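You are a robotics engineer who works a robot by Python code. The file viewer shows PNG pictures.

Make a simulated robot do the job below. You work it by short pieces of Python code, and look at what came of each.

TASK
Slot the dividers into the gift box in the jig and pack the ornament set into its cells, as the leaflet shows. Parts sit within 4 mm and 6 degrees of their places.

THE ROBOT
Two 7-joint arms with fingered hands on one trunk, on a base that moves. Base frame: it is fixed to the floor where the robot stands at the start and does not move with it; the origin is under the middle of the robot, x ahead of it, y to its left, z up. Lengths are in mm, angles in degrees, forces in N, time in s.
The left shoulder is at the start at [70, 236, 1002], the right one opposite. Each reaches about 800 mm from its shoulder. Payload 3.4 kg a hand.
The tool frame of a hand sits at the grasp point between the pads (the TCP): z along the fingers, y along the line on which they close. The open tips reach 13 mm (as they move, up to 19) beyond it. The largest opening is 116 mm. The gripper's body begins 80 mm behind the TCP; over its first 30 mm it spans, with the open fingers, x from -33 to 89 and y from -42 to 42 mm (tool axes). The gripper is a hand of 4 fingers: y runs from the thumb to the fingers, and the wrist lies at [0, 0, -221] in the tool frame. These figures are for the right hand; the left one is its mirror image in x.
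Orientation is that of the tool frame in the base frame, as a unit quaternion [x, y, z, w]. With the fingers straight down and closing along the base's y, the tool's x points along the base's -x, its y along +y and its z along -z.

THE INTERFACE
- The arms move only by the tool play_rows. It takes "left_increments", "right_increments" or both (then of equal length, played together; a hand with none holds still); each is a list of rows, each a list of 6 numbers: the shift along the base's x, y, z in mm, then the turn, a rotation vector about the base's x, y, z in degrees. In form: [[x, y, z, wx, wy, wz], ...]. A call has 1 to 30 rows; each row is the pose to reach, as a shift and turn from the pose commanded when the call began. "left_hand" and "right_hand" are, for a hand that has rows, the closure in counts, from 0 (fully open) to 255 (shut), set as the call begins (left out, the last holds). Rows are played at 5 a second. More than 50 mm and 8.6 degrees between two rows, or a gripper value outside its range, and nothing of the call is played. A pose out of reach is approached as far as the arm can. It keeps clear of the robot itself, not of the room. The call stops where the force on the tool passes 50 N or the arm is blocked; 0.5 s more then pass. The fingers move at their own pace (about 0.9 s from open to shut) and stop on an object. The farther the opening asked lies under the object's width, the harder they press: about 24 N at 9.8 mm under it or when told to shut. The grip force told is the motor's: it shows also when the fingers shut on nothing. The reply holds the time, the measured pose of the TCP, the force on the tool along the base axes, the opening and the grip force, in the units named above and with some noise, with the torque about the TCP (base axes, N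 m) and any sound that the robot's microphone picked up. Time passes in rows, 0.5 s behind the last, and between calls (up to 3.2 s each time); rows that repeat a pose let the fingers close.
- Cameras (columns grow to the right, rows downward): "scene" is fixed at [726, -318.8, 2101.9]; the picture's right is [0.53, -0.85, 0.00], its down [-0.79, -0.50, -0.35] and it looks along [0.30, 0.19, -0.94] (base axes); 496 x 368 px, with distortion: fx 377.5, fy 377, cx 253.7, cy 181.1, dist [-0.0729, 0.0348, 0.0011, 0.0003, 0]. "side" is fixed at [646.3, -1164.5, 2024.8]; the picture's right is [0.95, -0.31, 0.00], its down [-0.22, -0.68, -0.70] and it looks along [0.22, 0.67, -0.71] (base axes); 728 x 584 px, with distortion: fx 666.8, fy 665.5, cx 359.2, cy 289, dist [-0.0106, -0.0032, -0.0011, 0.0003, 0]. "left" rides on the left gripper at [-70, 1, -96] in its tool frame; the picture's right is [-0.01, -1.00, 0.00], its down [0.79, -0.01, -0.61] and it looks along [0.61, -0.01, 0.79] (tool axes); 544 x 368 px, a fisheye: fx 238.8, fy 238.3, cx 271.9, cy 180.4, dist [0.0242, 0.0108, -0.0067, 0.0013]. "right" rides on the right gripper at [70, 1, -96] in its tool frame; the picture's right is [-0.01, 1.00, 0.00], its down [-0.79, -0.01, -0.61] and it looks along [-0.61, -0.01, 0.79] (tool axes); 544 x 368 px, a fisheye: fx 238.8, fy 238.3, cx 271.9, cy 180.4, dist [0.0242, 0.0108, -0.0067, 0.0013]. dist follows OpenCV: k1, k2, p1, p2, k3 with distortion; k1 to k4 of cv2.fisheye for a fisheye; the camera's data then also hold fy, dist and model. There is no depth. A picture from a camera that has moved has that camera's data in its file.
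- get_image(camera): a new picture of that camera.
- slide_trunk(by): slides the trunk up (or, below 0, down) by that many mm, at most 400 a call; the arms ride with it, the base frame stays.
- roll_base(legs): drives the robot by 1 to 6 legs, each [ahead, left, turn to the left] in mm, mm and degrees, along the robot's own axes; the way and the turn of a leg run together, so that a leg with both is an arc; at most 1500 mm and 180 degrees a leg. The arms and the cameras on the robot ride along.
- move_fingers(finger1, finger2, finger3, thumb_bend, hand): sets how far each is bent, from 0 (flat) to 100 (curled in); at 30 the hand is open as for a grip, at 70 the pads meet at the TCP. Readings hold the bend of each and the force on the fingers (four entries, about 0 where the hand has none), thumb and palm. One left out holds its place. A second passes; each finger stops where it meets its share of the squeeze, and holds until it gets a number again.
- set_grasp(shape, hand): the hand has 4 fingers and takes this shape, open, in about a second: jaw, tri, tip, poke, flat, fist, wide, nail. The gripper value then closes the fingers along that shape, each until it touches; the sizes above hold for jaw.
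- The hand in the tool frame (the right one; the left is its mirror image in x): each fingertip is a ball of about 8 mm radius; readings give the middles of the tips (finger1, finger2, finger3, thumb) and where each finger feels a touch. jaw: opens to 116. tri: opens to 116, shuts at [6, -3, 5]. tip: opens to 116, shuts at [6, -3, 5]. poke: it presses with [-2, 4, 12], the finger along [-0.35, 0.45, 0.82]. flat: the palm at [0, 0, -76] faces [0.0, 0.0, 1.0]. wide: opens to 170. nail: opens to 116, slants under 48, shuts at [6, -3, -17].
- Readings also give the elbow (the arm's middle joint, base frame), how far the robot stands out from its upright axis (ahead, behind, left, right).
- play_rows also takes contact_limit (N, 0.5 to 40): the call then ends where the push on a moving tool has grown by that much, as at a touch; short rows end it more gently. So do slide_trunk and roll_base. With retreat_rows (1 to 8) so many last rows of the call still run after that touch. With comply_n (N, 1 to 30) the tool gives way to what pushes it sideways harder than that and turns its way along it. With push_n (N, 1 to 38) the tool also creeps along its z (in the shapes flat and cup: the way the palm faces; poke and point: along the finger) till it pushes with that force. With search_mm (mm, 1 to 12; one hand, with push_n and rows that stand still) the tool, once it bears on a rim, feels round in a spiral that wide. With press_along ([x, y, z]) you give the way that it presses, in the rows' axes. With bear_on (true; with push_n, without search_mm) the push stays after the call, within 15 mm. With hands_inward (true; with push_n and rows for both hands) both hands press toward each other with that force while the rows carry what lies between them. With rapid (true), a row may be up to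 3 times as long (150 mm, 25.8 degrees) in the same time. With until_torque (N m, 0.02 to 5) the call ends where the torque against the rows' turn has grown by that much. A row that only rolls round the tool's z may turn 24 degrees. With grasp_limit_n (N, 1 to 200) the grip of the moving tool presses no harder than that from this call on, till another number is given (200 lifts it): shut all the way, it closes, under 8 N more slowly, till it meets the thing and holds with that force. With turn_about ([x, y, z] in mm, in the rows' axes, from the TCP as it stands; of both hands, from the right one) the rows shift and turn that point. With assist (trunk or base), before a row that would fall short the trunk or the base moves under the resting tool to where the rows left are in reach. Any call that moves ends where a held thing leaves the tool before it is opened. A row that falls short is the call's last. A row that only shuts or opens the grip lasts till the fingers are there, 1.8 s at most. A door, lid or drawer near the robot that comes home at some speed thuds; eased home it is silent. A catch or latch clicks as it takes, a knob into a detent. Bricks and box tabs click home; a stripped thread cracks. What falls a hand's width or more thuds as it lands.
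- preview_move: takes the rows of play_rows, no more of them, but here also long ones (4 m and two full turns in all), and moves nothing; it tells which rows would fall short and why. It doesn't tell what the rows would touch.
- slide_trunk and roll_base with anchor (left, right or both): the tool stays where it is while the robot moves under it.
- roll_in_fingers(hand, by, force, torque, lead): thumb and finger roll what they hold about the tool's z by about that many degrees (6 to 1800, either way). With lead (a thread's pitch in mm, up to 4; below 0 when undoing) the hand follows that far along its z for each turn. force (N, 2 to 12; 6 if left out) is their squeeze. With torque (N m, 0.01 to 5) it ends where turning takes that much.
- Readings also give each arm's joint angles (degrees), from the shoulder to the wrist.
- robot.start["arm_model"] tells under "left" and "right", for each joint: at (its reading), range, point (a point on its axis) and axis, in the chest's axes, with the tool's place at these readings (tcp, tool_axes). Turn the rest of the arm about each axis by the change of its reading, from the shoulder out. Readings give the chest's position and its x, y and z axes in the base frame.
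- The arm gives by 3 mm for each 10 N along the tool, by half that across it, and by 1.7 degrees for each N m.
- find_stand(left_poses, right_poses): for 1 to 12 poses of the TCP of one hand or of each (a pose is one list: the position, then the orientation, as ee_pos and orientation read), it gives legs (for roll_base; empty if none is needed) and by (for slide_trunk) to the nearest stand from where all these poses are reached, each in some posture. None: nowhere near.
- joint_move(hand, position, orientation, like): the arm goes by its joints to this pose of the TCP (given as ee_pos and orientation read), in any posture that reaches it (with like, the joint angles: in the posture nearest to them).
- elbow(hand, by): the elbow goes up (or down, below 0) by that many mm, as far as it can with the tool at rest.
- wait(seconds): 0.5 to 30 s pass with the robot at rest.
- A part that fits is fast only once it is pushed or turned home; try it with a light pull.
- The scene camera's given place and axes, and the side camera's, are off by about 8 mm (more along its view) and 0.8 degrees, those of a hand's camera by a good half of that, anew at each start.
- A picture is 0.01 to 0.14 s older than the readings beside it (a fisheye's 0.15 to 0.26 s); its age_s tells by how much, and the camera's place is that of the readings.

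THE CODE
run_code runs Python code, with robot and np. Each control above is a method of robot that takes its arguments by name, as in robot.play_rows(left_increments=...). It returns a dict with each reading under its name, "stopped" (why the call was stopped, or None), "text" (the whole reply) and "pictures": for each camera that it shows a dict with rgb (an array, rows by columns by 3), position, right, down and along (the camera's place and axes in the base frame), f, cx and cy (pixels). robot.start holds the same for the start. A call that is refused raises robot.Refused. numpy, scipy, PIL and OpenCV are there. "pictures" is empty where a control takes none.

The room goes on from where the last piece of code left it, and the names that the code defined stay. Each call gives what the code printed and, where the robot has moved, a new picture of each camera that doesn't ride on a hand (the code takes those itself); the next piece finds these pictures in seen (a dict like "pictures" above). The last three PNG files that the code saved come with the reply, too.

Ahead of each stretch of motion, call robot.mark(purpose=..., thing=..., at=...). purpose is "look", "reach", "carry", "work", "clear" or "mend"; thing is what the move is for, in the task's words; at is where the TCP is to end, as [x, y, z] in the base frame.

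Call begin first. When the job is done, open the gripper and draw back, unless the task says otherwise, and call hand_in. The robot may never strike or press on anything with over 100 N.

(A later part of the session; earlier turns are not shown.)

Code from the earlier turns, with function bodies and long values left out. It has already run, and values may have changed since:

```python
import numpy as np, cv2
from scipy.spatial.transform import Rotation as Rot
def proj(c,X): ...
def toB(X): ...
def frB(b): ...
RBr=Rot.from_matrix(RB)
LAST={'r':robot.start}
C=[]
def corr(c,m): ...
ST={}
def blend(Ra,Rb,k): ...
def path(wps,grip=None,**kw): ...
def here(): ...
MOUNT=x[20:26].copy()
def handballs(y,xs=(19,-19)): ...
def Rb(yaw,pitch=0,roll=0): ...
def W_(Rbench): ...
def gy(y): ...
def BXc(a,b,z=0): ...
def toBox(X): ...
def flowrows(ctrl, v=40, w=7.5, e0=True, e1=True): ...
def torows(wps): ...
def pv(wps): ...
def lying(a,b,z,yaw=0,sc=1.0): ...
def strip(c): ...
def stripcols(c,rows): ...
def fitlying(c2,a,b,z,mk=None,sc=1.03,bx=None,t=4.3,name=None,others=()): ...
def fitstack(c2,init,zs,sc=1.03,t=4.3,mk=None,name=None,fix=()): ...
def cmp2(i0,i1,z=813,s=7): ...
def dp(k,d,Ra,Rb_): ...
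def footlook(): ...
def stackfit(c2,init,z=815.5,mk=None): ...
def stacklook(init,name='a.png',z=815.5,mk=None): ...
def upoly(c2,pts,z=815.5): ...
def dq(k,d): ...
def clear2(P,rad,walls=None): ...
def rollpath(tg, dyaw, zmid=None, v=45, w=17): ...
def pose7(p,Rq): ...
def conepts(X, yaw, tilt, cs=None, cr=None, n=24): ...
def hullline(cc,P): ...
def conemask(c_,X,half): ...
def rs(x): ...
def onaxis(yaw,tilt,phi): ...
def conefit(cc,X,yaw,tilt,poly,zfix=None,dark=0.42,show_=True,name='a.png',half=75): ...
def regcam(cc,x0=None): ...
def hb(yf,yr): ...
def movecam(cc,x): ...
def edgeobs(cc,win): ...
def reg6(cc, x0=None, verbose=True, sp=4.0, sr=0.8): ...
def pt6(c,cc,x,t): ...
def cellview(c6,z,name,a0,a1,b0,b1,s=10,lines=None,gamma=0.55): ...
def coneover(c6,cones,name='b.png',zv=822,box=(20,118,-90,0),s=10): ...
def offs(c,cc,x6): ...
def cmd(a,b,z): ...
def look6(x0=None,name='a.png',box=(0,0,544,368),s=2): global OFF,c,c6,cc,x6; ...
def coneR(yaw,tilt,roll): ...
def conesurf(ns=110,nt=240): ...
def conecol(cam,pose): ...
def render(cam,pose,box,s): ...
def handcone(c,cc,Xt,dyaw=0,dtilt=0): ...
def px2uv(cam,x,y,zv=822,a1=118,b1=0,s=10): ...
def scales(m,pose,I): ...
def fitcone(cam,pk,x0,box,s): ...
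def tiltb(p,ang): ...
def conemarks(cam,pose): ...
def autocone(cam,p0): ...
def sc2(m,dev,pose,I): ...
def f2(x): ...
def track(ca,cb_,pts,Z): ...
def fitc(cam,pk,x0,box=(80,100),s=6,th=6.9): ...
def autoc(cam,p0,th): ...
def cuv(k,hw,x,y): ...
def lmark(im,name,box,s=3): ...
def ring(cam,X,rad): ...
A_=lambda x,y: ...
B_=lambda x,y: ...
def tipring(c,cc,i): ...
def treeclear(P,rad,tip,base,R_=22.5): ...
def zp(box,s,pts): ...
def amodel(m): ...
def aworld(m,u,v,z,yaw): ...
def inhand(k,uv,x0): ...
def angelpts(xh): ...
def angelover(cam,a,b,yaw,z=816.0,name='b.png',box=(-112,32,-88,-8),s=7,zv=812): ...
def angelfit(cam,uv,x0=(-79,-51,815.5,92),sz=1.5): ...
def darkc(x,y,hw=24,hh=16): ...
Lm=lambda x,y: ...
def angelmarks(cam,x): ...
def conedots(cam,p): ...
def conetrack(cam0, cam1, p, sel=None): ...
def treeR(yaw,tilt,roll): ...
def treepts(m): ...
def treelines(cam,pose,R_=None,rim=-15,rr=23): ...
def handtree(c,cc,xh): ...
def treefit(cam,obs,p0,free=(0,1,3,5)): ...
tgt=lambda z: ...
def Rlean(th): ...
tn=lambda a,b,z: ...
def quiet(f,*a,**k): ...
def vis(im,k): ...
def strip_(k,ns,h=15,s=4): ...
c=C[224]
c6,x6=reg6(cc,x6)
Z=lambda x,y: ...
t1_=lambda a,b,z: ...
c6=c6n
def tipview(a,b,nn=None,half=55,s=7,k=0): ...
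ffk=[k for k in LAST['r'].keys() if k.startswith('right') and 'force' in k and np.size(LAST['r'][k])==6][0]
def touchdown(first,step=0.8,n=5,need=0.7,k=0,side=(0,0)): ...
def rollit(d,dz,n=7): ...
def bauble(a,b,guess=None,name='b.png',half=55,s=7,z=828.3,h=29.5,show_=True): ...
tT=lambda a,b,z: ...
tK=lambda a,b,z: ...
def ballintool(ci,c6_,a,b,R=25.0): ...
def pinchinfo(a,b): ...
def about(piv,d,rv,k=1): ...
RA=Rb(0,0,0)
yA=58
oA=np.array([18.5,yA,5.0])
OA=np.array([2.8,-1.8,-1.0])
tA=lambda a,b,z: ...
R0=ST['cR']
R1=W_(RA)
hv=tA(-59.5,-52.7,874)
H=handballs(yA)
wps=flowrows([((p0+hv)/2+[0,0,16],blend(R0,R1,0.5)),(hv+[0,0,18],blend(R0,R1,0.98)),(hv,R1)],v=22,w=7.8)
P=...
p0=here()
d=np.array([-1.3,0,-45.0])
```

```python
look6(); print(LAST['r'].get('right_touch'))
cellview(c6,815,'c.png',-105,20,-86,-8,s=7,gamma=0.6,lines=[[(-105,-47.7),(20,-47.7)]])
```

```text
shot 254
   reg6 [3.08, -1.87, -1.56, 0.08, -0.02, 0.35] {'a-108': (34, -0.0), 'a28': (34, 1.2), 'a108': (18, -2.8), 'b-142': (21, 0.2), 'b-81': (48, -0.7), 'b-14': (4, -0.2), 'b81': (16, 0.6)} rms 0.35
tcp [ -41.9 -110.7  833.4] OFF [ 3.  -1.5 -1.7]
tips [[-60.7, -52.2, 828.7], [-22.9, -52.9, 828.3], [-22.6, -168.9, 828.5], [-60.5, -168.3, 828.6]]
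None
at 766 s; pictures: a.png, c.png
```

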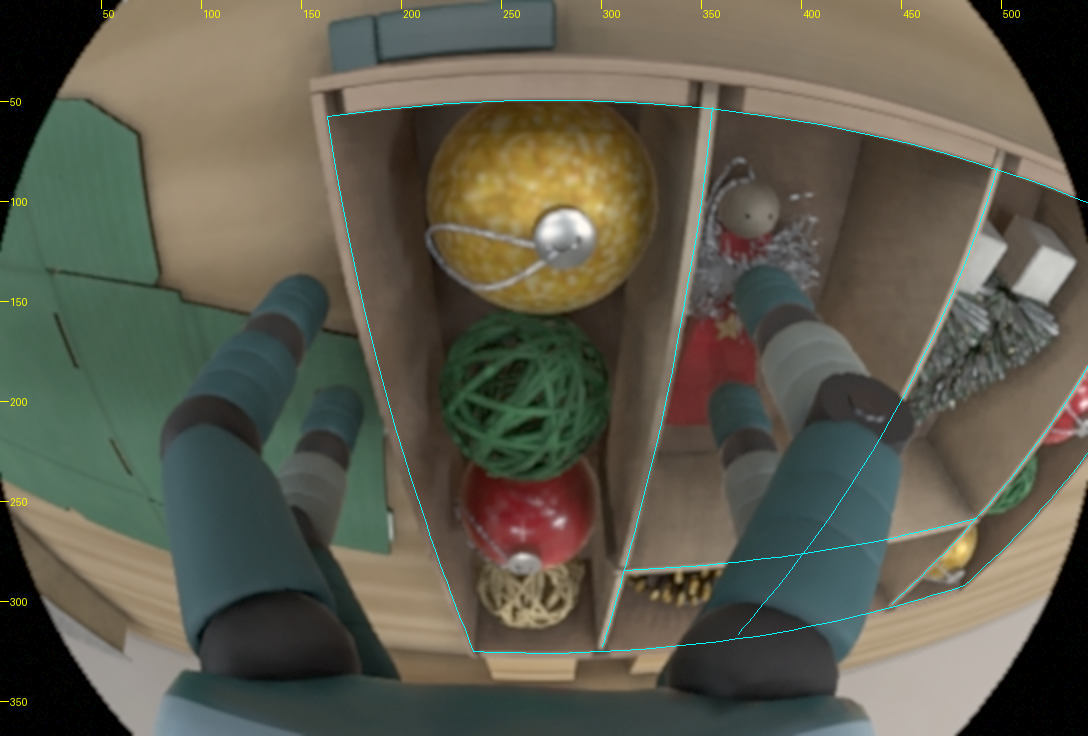

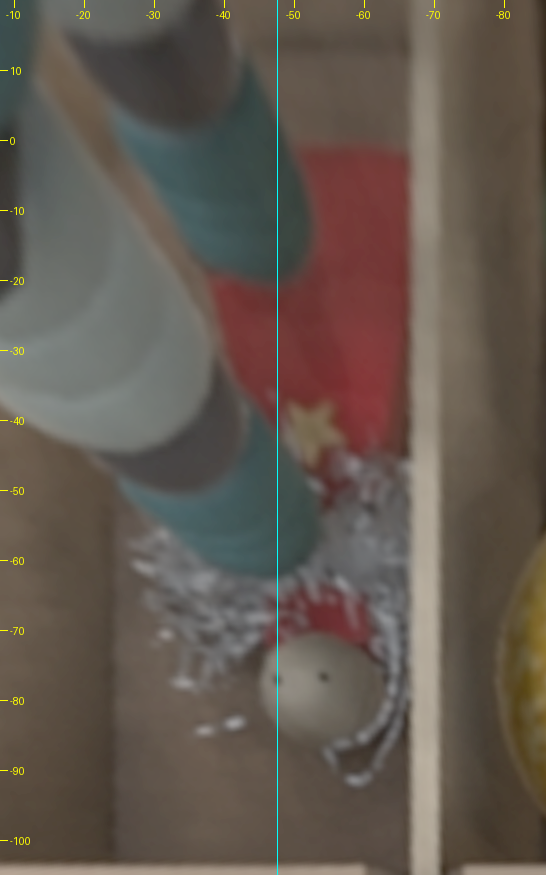

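```python
r=touchdown(3.8,step=1.0,n=5,need=0.9,side=(1.0,-0.6))
```

```text
831.7 [0.1 0.  0.  0.  0.  0. ] None
830.5 [0.2 0.  0.  0.  0.  0.1] None
829.8 [1.2 0.  0.  0.  0.  0.1] [[19.5, 59.3, 11.0], None, None, None]
at 768 s; pictures: scene, side
```

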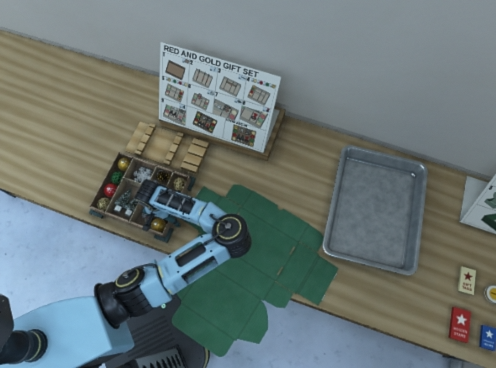

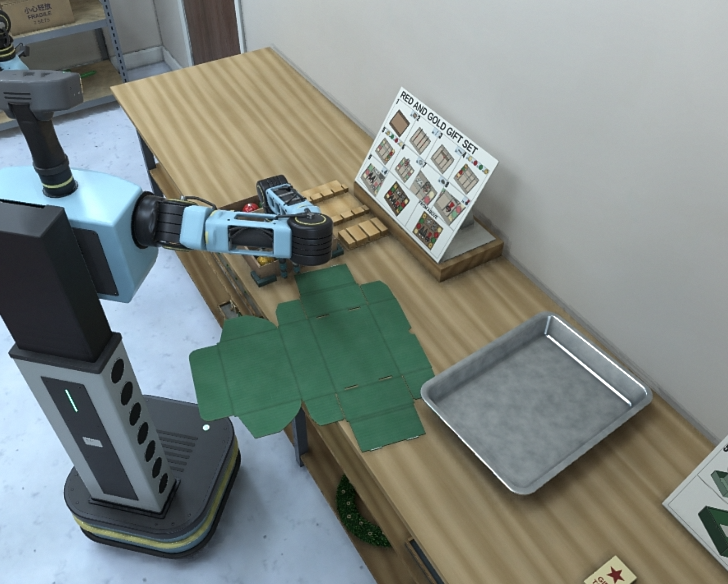

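```python
p0=here(); R0=ST['cR']; pv_=p0+(RBr.inv()*R0).apply(oA)
r=path([about(pv_,[0.2*k,5.0*k,0],[0,0,-2.2],k) for k in (0.15,0.5,0.85,1)])
```

```text
t 769.6 stop None | est [871.  -65.2 829.1] [-2.09, -0.1, 0.14] meas [871.  -65.4 828.9] F [0.7 0.  1.5] M [0.07, -0.02, -0.03] gap 100.6 grip 0.0 ff [1.3, 0.0, 0.1, 0.0, 0.0, 0.0]
   tips [[19.5, 59.7, 4.9], [-19.3, 57.6, 5.4], [-19.0, -58.4, 4.7], [18.9, -57.6, 4.6]] q [45.9, 91.3, -63.8, 129.6, 79.1, -75.5, -1.9] chest 1135.5 base [387.2 -71.9] 46.0
at 770 s; pictures: scene, side
```

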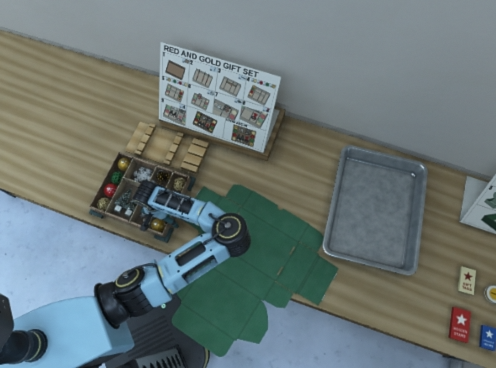

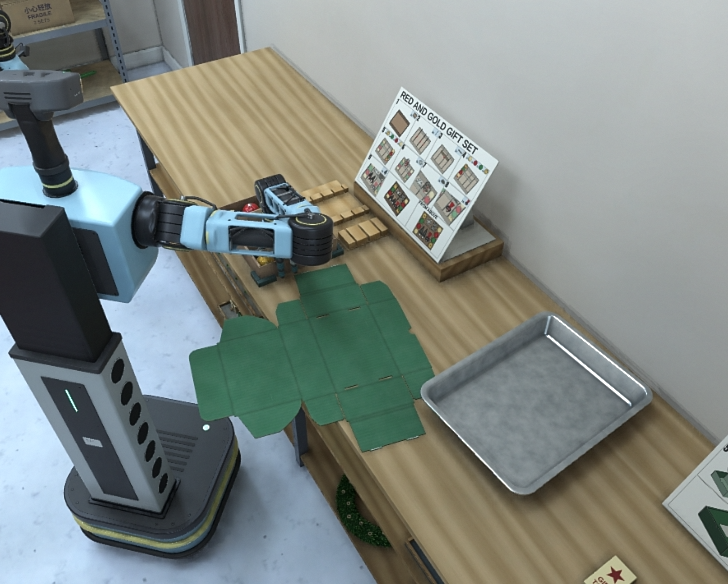

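```python
look6(); print(LAST['r'].get('right_touch'))
cellview(c6,815,'c.png',-105,20,-86,-8,s=7,gamma=0.6,lines=[[(-105,-47.7),(20,-47.7)]])
```

```text
shot 255
   reg6 [2.34, -2.44, -1.84, -0.06, -0.12, 0.47] {'a-108': (34, -0.0), 'a28': (38, 1.6), 'a108': (16, -2.3), 'b-142': (9, 0.1), 'b-81': (49, -0.6), 'b-14': (5, -0.0), 'b81': (11, 0.3)} rms 0.21
tcp [ -43.  -107.6  827.5] OFF [ 2.6 -2.2 -1.9]
tips [[-60.8, -47.4, 822.7], [-22.0, -50.6, 822.2], [-25.6, -166.5, 822.7], [-63.5, -164.6, 822.8]]
[[19.2, 59.4, 11.7], None, None, None]
at 770 s; pictures: a.png, c.png
```

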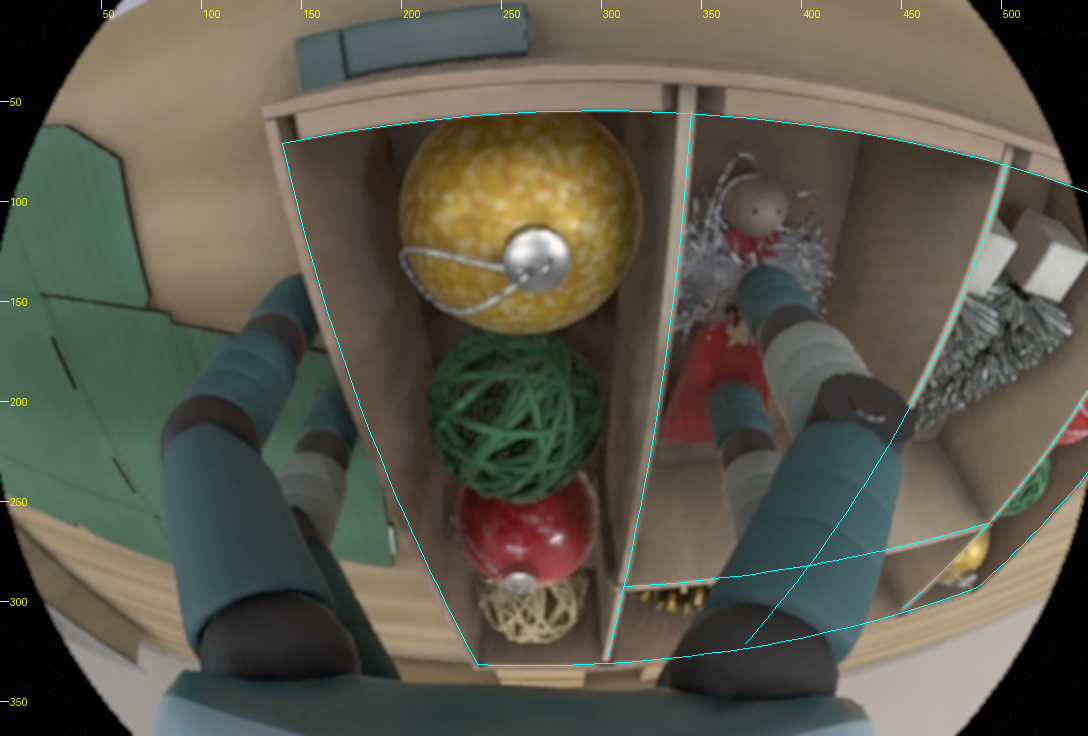

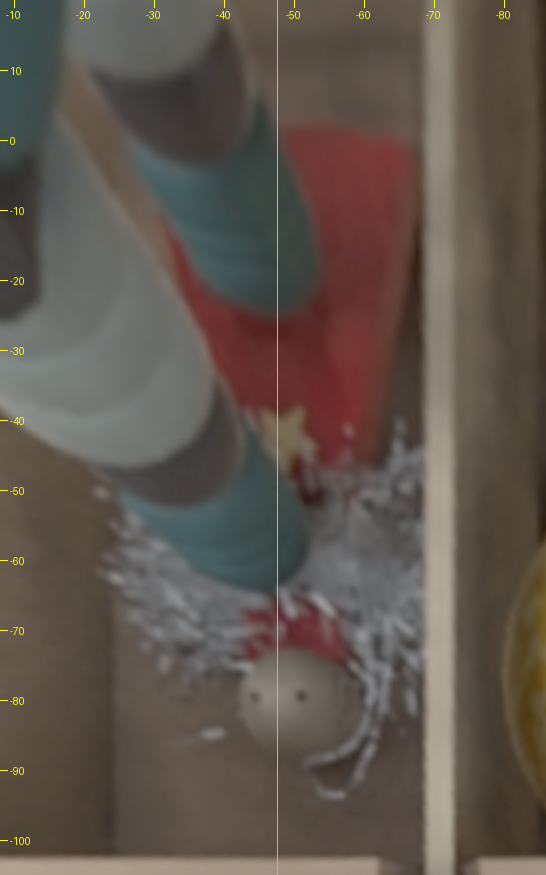

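```python
p0=here(); d=np.array([0.8,1.3,0])
r=path([(p0+q,ST['cR']) for q in (d*0.6,d,d+[0,0,0.8],d+[0,0,1.8],d+[0,0,3],d+[0,0,5],d+[0,0,9])])
```

```text
t 771.9 stop None | est [871.1 -63.5 838.3] [-2.04, -0.12, 0.04] meas [870.7 -63.5 838.3] F [ 0.3  0.3 -0.2] M [0.03, 0.0, 0.0] gap 100.4 grip 0.0 ff [0.1, 0.0, 0.0, 0.0, 0.1, 0.0]
   tips [[19.0, 58.5, 4.8], [-19.3, 57.6, 5.4], [-19.0, -58.4, 4.7], [18.9, -57.6, 4.6]] q [46.7, 91.3, -62.8, 129.7, 80.2, -77.0, -2.1] chest 1135.5 base [387.2 -71.9] 46.0
at 772 s; pictures: scene, side
```

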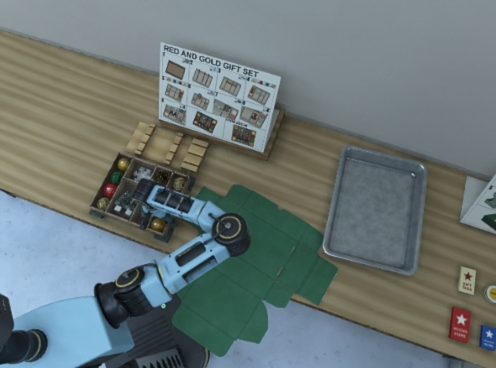

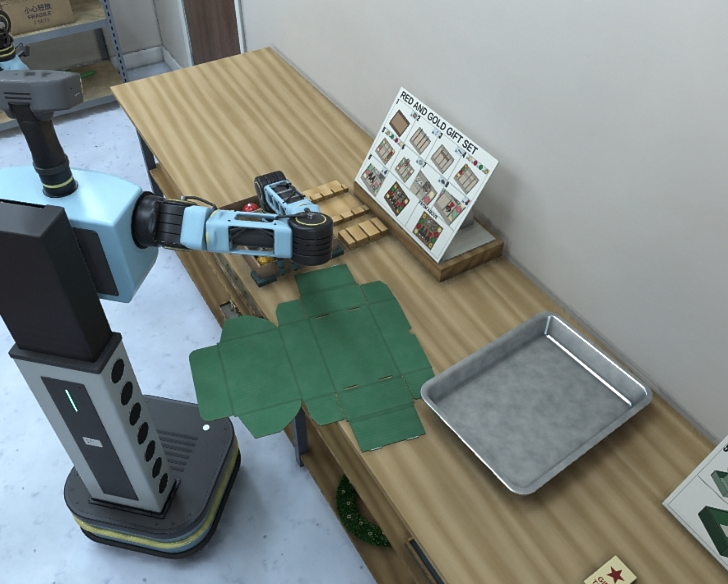

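```python
look6(); print(LAST['r'].get('right_touch'))
cellview(c6,815,'c.png',-105,20,-86,-8,s=7,gamma=0.6,lines=[[(-105,-47.7),(20,-47.7)]])
```

```text
shot 256
   reg6 [3.72, -2.14, -3.49, -0.01, -0.09, 0.45] {'a-108': (35, -0.0), 'a28': (37, 1.6), 'a108': (14, -1.7), 'b-142': (17, 0.1), 'b-81': (53, -0.6), 'b-14': (6, -0.0), 'b81': (15, 0.3)} rms 0.37
tcp [ -41.6 -105.6  834.9] OFF [ 3.5 -1.5 -3.4]
tips [[-59.0, -46.6, 830.2], [-20.7, -48.6, 829.6], [-24.2, -164.5, 830.2], [-62.1, -162.7, 830.3]]
None
at 772 s; pictures: a.png, c.png
```

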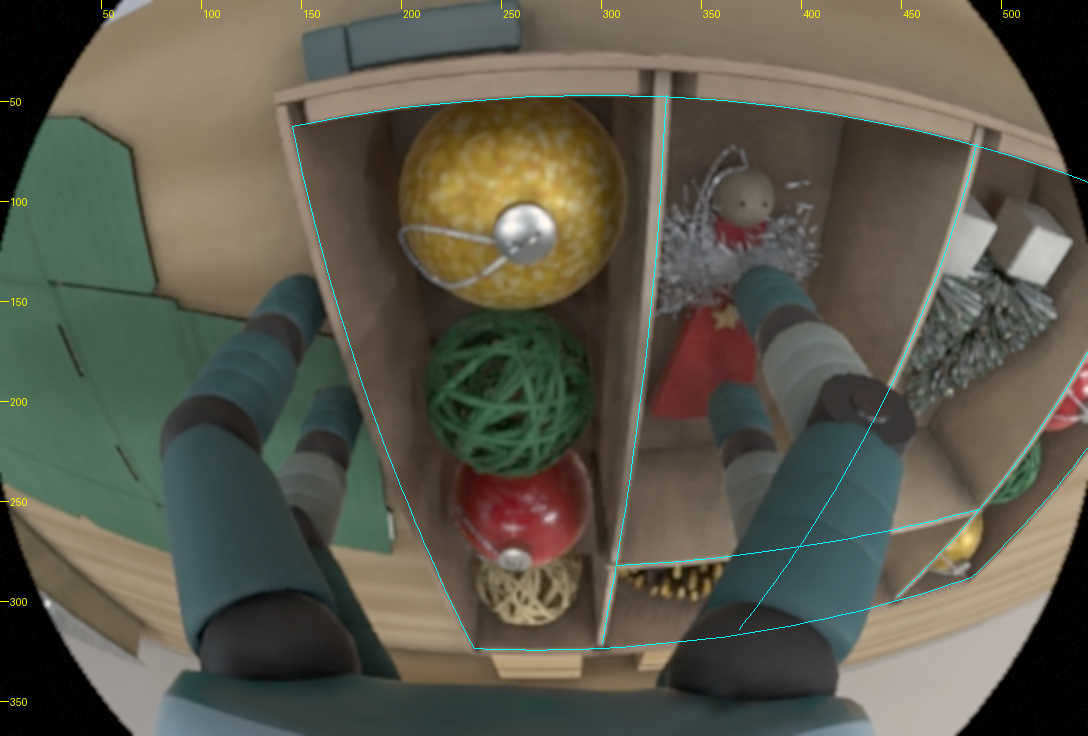

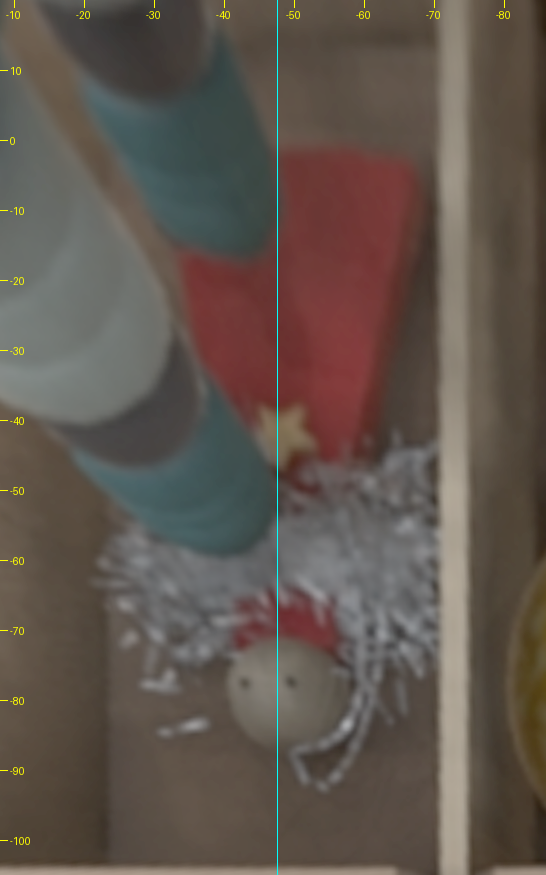

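```python
c6n=c6
for i in (254,255,256):
    c6,_=reg6(corr(C[i],MOUNT),x6,verbose=False); bauble(-83.3,-107.6,guess=proj(c6,frB([BXc(-85.9,-104.1,857.5)]))[0],show_=False)
c6=c6n
RG=Rot.from_euler('y',-5,degrees=True)*Rb(0,0,0); print([np.round(RG.apply(np.array(t)-oA),1).tolist() for t in c['tips']])
OA=np.array([3.6,-1.8,-1.8]); tG=lambda a,b,z: BXc(*(np.array([a,b,z])-OA))-RG.apply(oA)
p0=here(); R0=ST['cR']; R1=W_(RG); hv=tG(-86,-104.2,874)
robot.mark(purpose='clear',thing='angel',at=[float(v) for v in frB(p0+[0,0,45])])
up=[(p0+[0,-0.5,z],R0) for z in (8,24,42)]
save_=dict(ST); ST['cp']=frB(up[-1][0])
wps=up+flowrows([(p0+[-3,-6,58],R0),(hv+[2,4,16],R1),(hv,R1)],v=22,w=4,e0=False); ST.update(save_)
H=handballs(yA)
for p_,Rw in wps:
    P=(RBr.inv()*Rw).apply(H[:,:3])+toBox(p_)+OA; print(round(float((P[:,2]-H[:,3]).min()),1),min(clear2(P,H[:,3])),end=' | ')
pv(wps+[(tG(-83,-112,861),R1)])
```

```text
rim: in box [ -83.2 -107.6] R 24.8 inliers 82 of 85
   cap tilt toward u -5.8, toward v 7.1
   cap at [ -86.2 -104.   857.4] px [281.8 118.9] upright at [ -80.7 -110.7]
   rim: in box [ -83.2 -107.7] R 24.8 inliers 74 of 83
   cap tilt toward u -5.8, toward v 7.4
   cap at [ -86.2 -103.9  857.4] px [267.6 129.8] upright at [ -80.7 -110.9]
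   rim: in box [ -83.3 -107.7] R 24.8 inliers 80 of 89
   cap tilt toward u -5.7, toward v 7.5
   cap at [ -86.2 -103.8  857.4] px [262.  116.5] upright at [ -80.8 -110.9]
[[-0.5, 0.5, 0.2], [37.7, -0.4, 2.9], [37.3, -116.4, 3.6], [-0.4, -115.6, 0.4]]
831.5 10.2 | 847.5 12.0 | 865.5 18.7 | 878.4 30.7 | 881.7 28.6 | 879.2 27.2 | 871.2 24.3 | 866.0 20.0 | 9 right hand would fall short: row 7, 8 (row 7: joint 4 at its end (1 is at the shoulder); short by 7.0 mm and 1.0 degrees; the last pose is in reach with the trunk moved by 50.0 mm; with assist the robot looks for a place from which the rows are in reach)
at 772 s; pictures: scene, side
```

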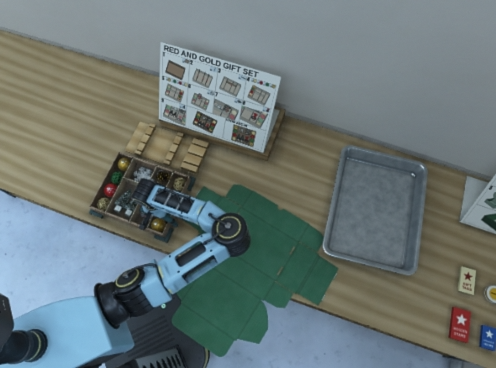

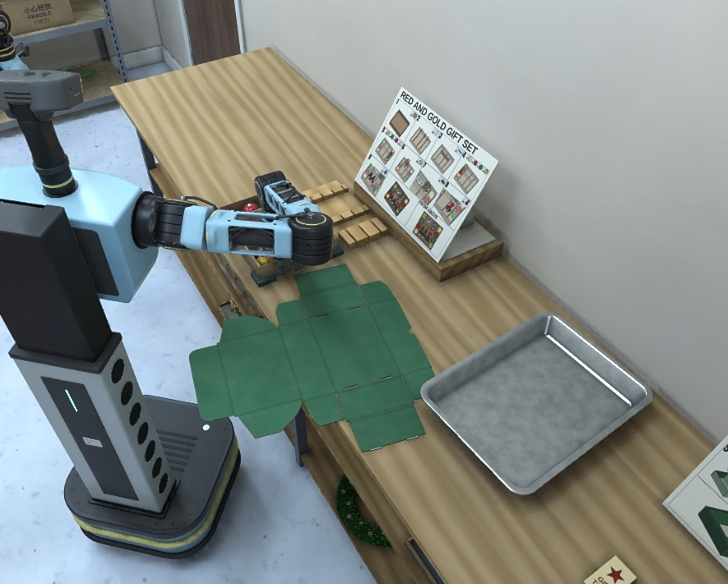

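```python
oTh=np.array([18.9,-57.6,4.6]); RG=Rot.from_euler('x',3,degrees=True)*Rot.from_euler('y',-4,degrees=True)*Rb(0,0,0); print([np.round(RG.apply(np.array(t)-oTh),1).tolist() for t in c['tips']])
tG=lambda a,b,z: BXc(*(np.array([a,b,z])-OA))-RG.apply(oTh)
R1=W_(RG); hv=tG(-86.3,-103.9,874)
save_=dict(ST); ST['cp']=frB(up[-1][0])
wps=up+flowrows([(p0+[-3,6,60],R0),(hv+[2,-4,16],R1),(hv,R1)],v=22,w=4,e0=False); ST.update(save_)
for p_,Rw in wps:
    P=(RBr.inv()*Rw).apply(H[:,:3])+toBox(p_)+OA; print(round(float((P[:,2]-H[:,3]).min()),1),min(clear2(P,H[:,3])),end=' | ')
pv(wps+[(tG(-83,-112,861),R1),(tG(18,-112,875),R1),(tG(28,-112,861),R1)])
for tg in ((-86.3,-103.9,861),(-82,-112,861),(18,-113,861),(28,-113,861)):
    P=RG.apply(H[:,:3])+toBox(tG(*tg))+OA; print(tg,clear2(P,H[:,3]+1))
```

```text
[[-0.1, 116.0, 5.9], [38.2, 114.9, 7.9], [37.8, -0.9, 2.5], [0.0, 0.0, 0.0]]
831.5 10.2 | 847.5 12.0 | 865.5 18.7 | 879.2 24.3 | 882.6 27.3 | 879.5 32.1 | 871.1 24.3 | 865.6 19.9 | 11 every row is in reach
(-86.3, -103.9, 861) [147.6, 13.1, 121.4, 28.5, 60.5, 19.0, 13.8, 68.7]
(-82, -112, 861) [143.3, 17.3, 129.5, 20.5, 68.5, 12.2, 21.6, 64.5]
(18, -113, 861) [43.7, 116.8, 130.5, 19.5, 69.5, 11.4, 22.6, 7.4]
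(28, -113, 861) [33.8, 126.7, 130.5, 19.5, 69.5, 11.4, 22.6, 4.2]
at 772 s; pictures: scene, side
```

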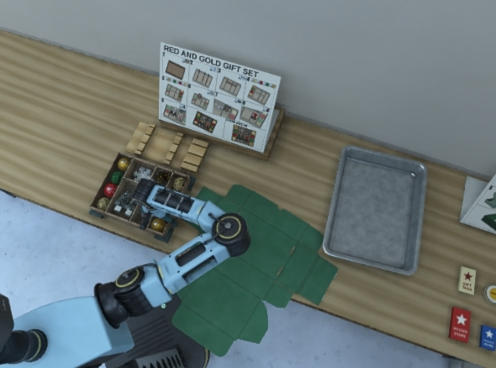

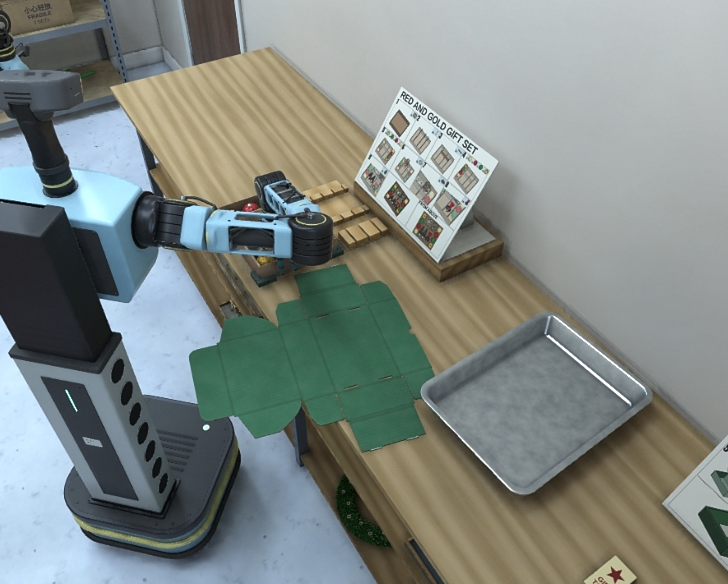

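```python
robot.mark(purpose='mend',thing='gold bauble',at=[float(v) for v in frB(tG(-86.3,-103.9,862))])
r=path(wps)
```

```text
t 773.8 stop None | est [844.8  -4.9 884.8] [-0.07, 3.88, 2.96] meas [844.6  -5.2 884.8] F [ 0.6  0.5 -0.2] M [0.01, 0.01, -0.01] gap 100.4 grip 0.1 ff [0.0, 0.1, 0.0, 0.1, 0.1, 0.0]
   tips [[19.0, 58.5, 4.8], [-19.3, 57.6, 5.4], [-19.0, -58.4, 4.7], [18.9, -57.6, 4.6]] q [51.3, 80.6, -56.4, 134.5, 78.1, -88.3, 8.5] chest 1135.5 base [387.2 -71.9] 46.0
at 774 s; pictures: scene, side
```

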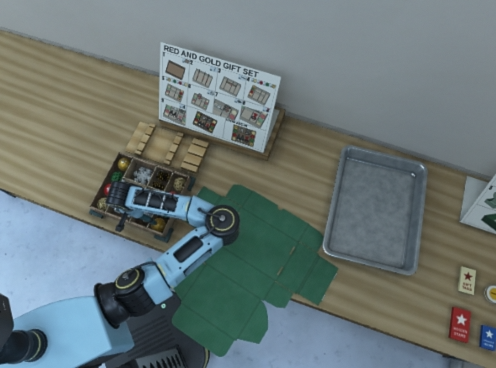

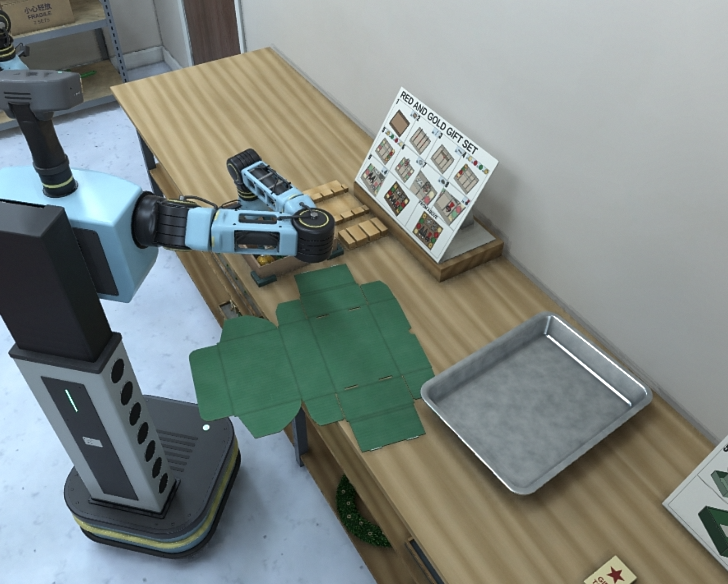

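```python
look6(); print(LAST['r'].get('right_touch'), toBox(toB(c6['position'])))
Xg,ng=bauble(-83.3,-107.6,guess=proj(c6,frB([BXc(-86.2,-103.9,857.4)]))[0])
Xw,n_=ballintool(c,c6,-83.3,-107.6); print('thumb-ball',toB(c['p']+c['R'].apply(c['tips'][3])-Xw).round(1))
cellview(c6,815,'c.png',-105,20,-86,-8,s=7,gamma=0.6,lines=[[(-105,-47.7),(20,-47.7)]])
```

```text
shot 257
   reg6 [3.07, -1.61, 1.14, -0.38, 0.34, 0.22] {'a-108': (76, -0.3), 'a28': (38, 0.3), 'b-142': (12, 0.3), 'b-81': (43, -0.2), 'b-14': (51, 0.1), 'b81': (12, -0.2)} rms 0.2
tcp [-69.2 -47.4 885.4] OFF [ 2.3 -2.2  0.7]
tips [[-88.0, 11.3, 882.1], [-49.8, 10.4, 883.8], [-49.9, -105.5, 879.3], [-87.7, -104.7, 877.1]]
None [-149.   -47.5  975.9]
   rim: in box [ -83.3 -107.6] R 24.9 inliers 36 of 39
   cap tilt toward u -5.9, toward v 8.9
   cap at [ -86.4 -103.   857.3] px [168.3 131.6] upright at [ -80.8 -111.5]
thumb-ball [-4.7  2.7 49. ]
at 774 s; pictures: a.png, b.png, c.png
```

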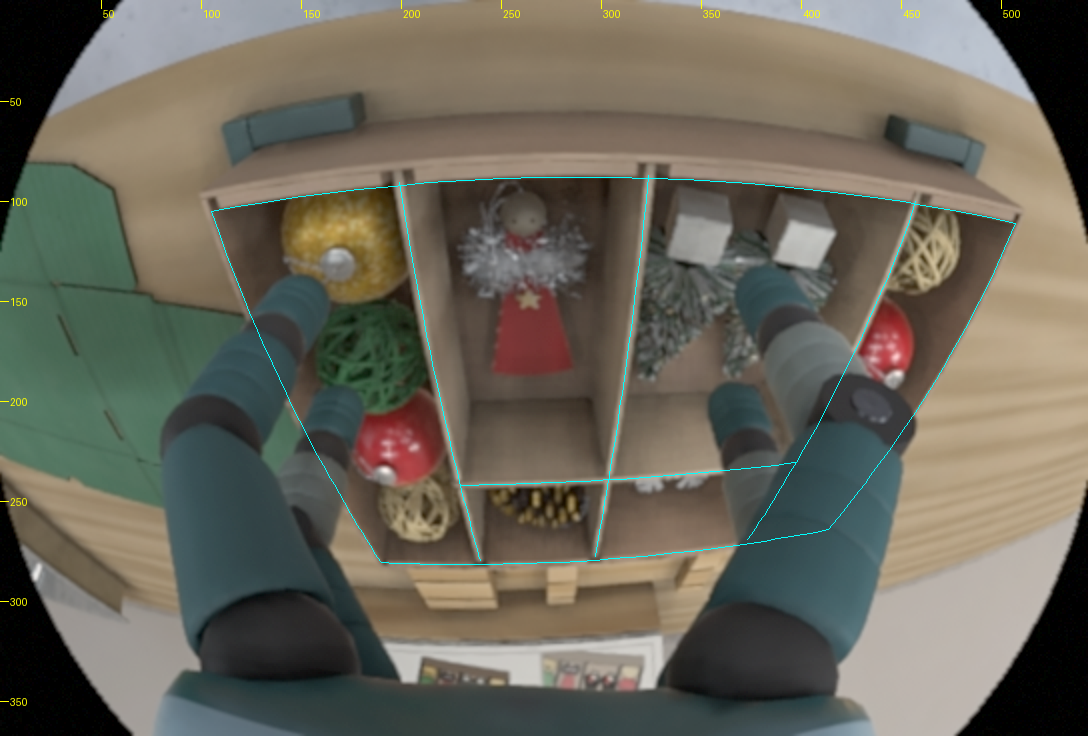

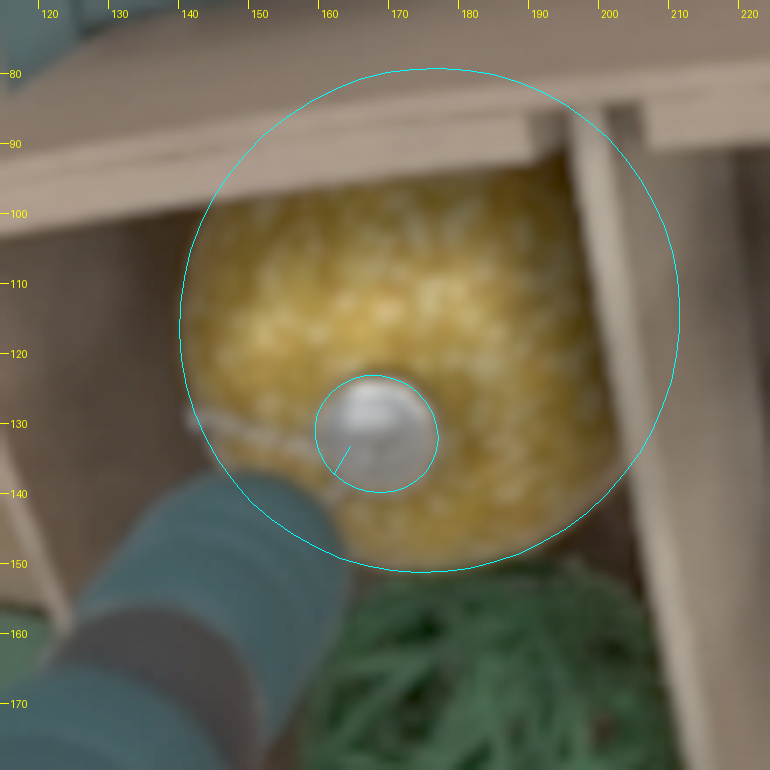

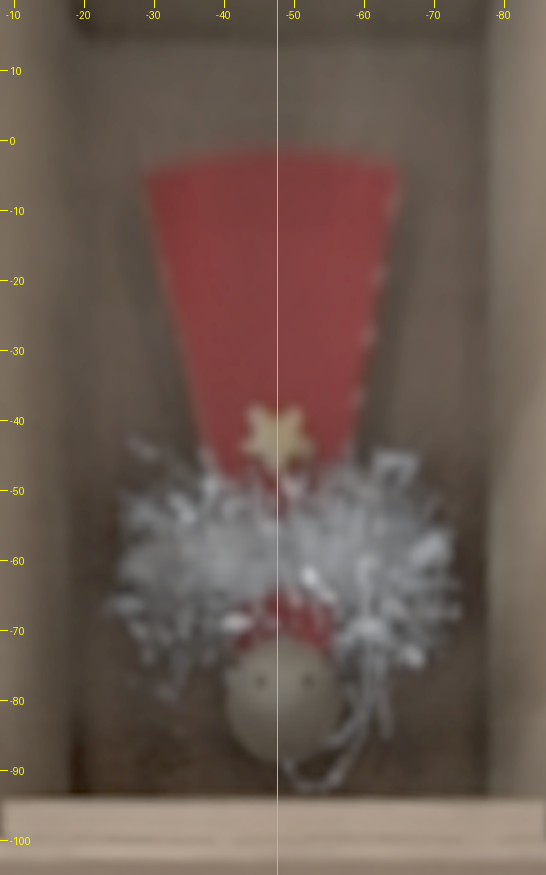

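```python
p0=here(); d=np.array([1.3,1.2,-12.3])
r=path([(p0+d*f,ST['cR']) for f in ([0.7,0.7,0.35],[1,1,0.75],[1,1,0.95],[1,1,1])],quiet=True); print(np.round(r[ffk],1),r.get('right_touch'))
if max(r[ffk])<0.7: r=touchdown(1.2,step=0.9,n=5)
```

```text
[0.  0.  0.  0.  2.4 0. ] [None, None, None, [17.7, -60.2, 11.2]]
at 775 s; pictures: scene, side
```

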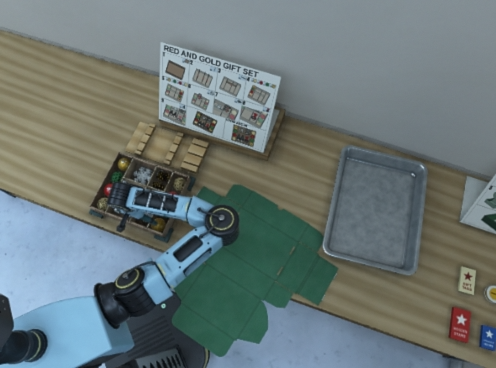

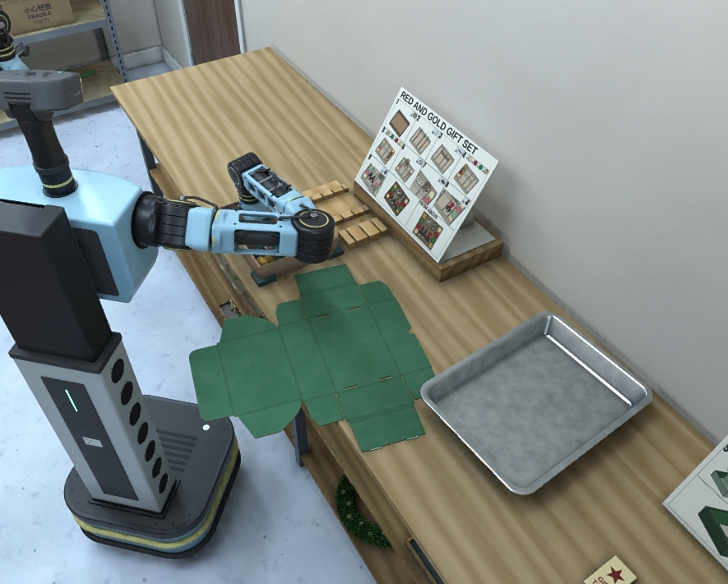

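```python
look6(); X=tipview(-83.3,-107.6,(-80.8,-110.9),k=3)
```

```text
shot 258
   reg6 [2.47, -1.39, 0.94, -0.02, 0.34, 0.31] {'a-108': (76, -0.3), 'a28': (31, 0.3), 'b-142': (10, 0.3), 'b-81': (40, -0.2), 'b-14': (48, 0.0), 'b81': (12, -0.1)} rms 0.19
tcp [-68.7 -45.4 873.1] OFF [ 1.7 -1.3  0.6]
tips [[-87.6, 13.2, 870.1], [-49.3, 12.4, 871.8], [-49.3, -103.5, 866.6], [-86.5, -103.8, 864.9]]
   rim: in box [ -83.5 -107.4] R 25.0 inliers 28 of 27
   tilt by rolling [-6.2  8.1] tip over cap -0.8 off [ 1.  -1.7  0.3]
at 775 s; pictures: a.png, b.png
```

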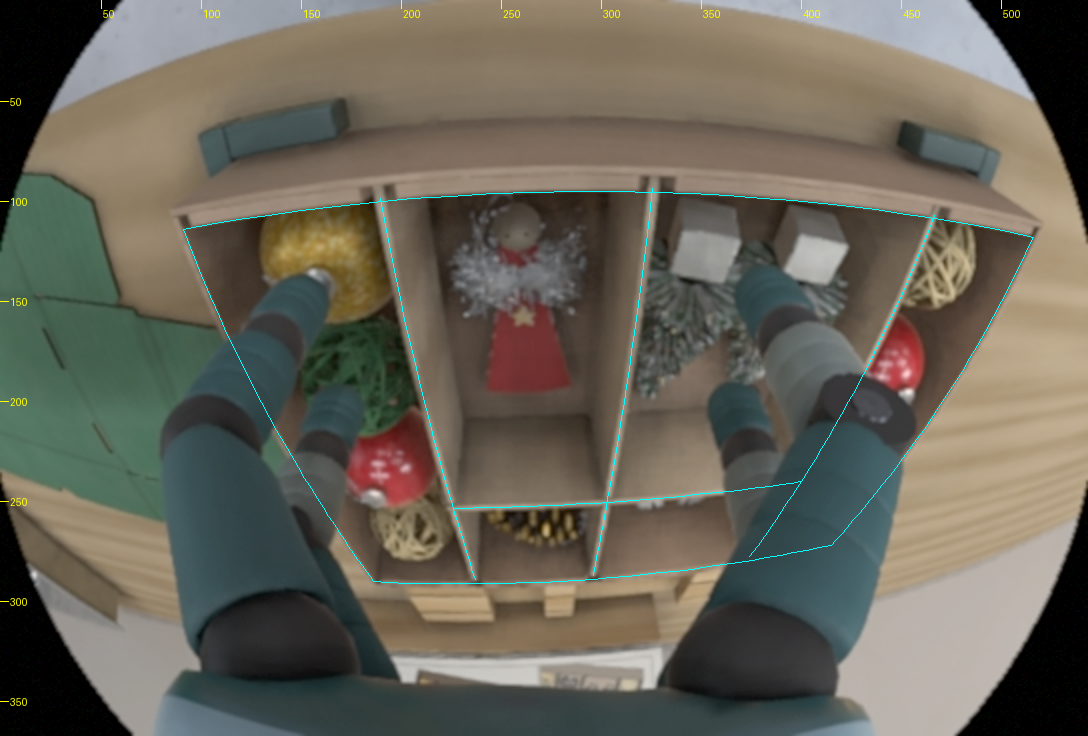

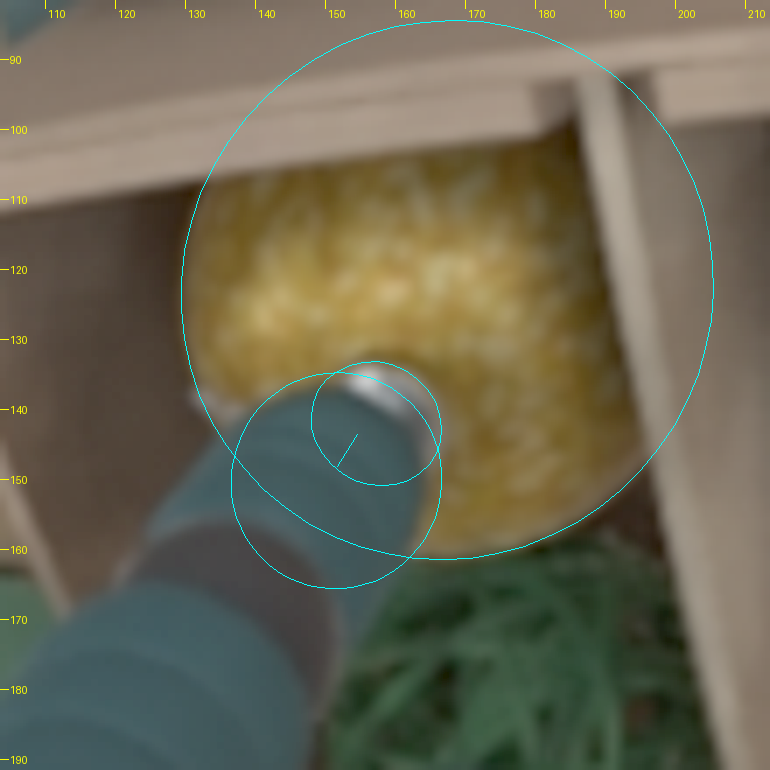

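```python
r=rollit((4.3,-8.0),0.9,n=6)
```

```text
[0.  0.1 0.1 0.  2.6 0. ] [None, None, None, [18.7, -58.8, 11.2]] None
at 776 s; pictures: scene, side
```

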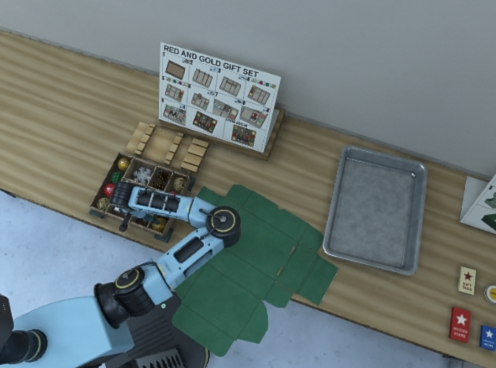

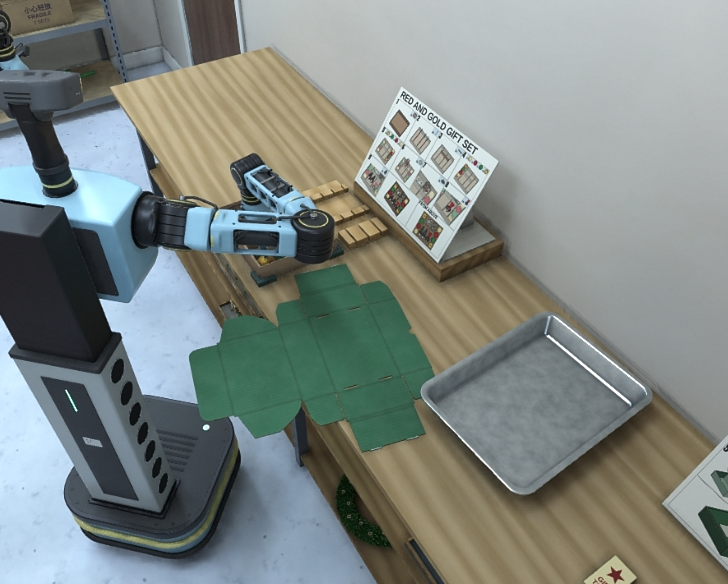

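```python
look6(); X=tipview(-81.4,-111.2,(-80.8,-110.9),k=3)
```

```text
shot 259
   reg6 [1.8, 0.07, -1.57, -0.25, 0.32, 0.28] {'a-108': (75, -0.3), 'a28': (33, 0.3), 'b-142': (10, 0.3), 'b-81': (43, -0.2), 'b-14': (50, 0.1), 'b81': (12, -0.2), 'b142': (1, 0.0)} rms 0.18
tcp [-65.3 -51.9 871.7] OFF [ 1.   0.2 -1.5]
tips [[-84.1, 6.8, 868.4], [-45.8, 5.9, 870.1], [-45.8, -110.0, 865.6], [-83.4, -110.2, 863.3]]
   rim: in box [ -81.9 -110.2] R 24.9 inliers 35 of 34
   tilt by rolling [-2.5  1.6] tip over cap -2.7 off [ 0.  -0.9  0. ]
at 776 s; pictures: a.png, b.png
```

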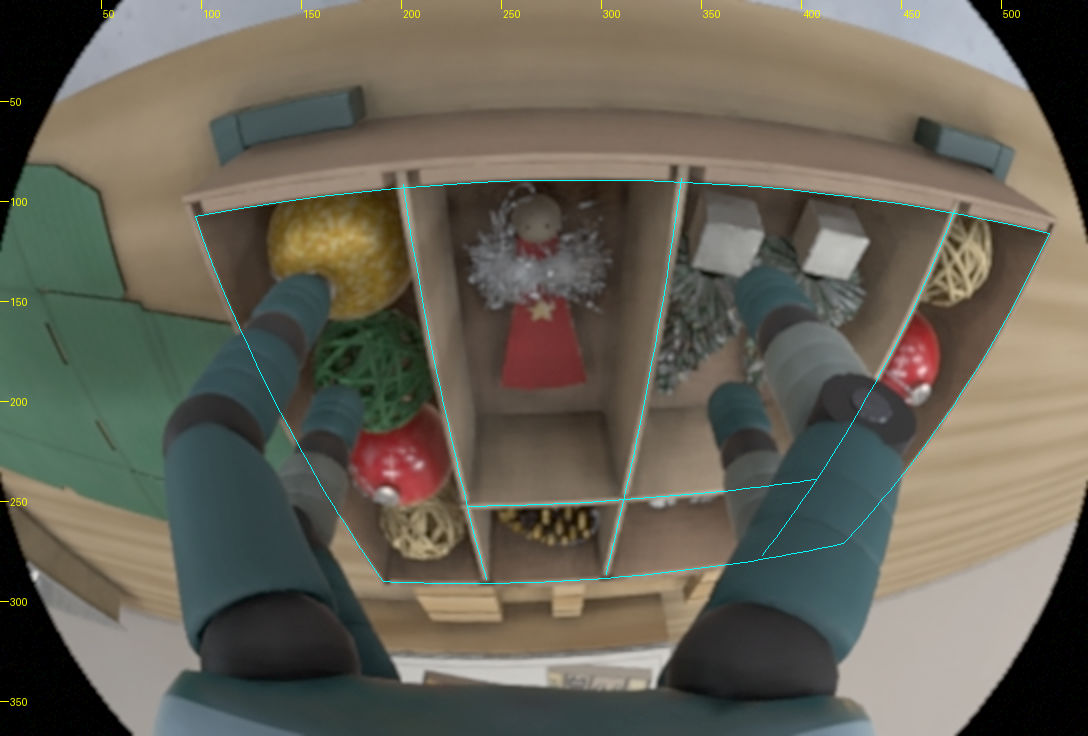

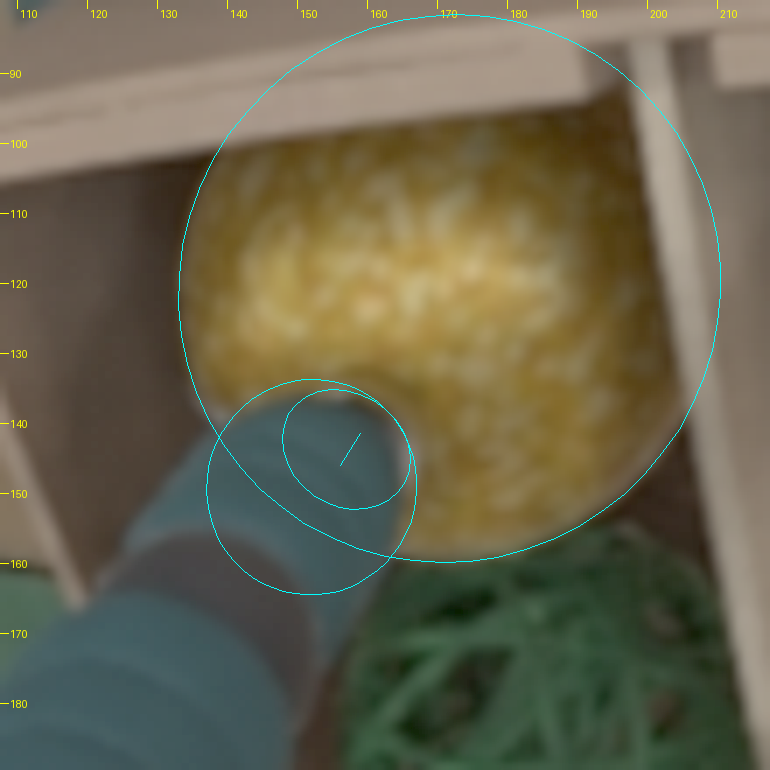

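```python
p0=here(); d=np.array([1.3,-2.3,0.5])
r=path([(p0+q,ST['cR']) for q in (d*0.5,d,d+[0,0,0.4],d+[0,0,1.2],d+[0,0,2.2],d+[0,0,4.5],d+[0,0,10],d+[0,0,15])])
```

```text
t 778.2 stop None | est [851.5 -12.9 887.7] [-0.14, 3.85, 3.01] meas [851.5 -12.5 887.2] F [-0.2 -0.1  0.4] M [0.0, 0.02, 0.02] gap 100.3 grip 0.0 ff [0.1, 0.0, 0.0, 0.1, 0.1, 0.0]
   tips [[19.0, 58.5, 4.8], [-19.3, 57.6, 5.4], [-19.0, -58.4, 4.7], [18.6, -58.6, 4.7]] q [50.8, 83.0, -55.6, 134.3, 79.3, -87.1, 6.5] chest 1135.5 base [387.2 -71.9] 46.0
at 778 s; pictures: scene, side
```

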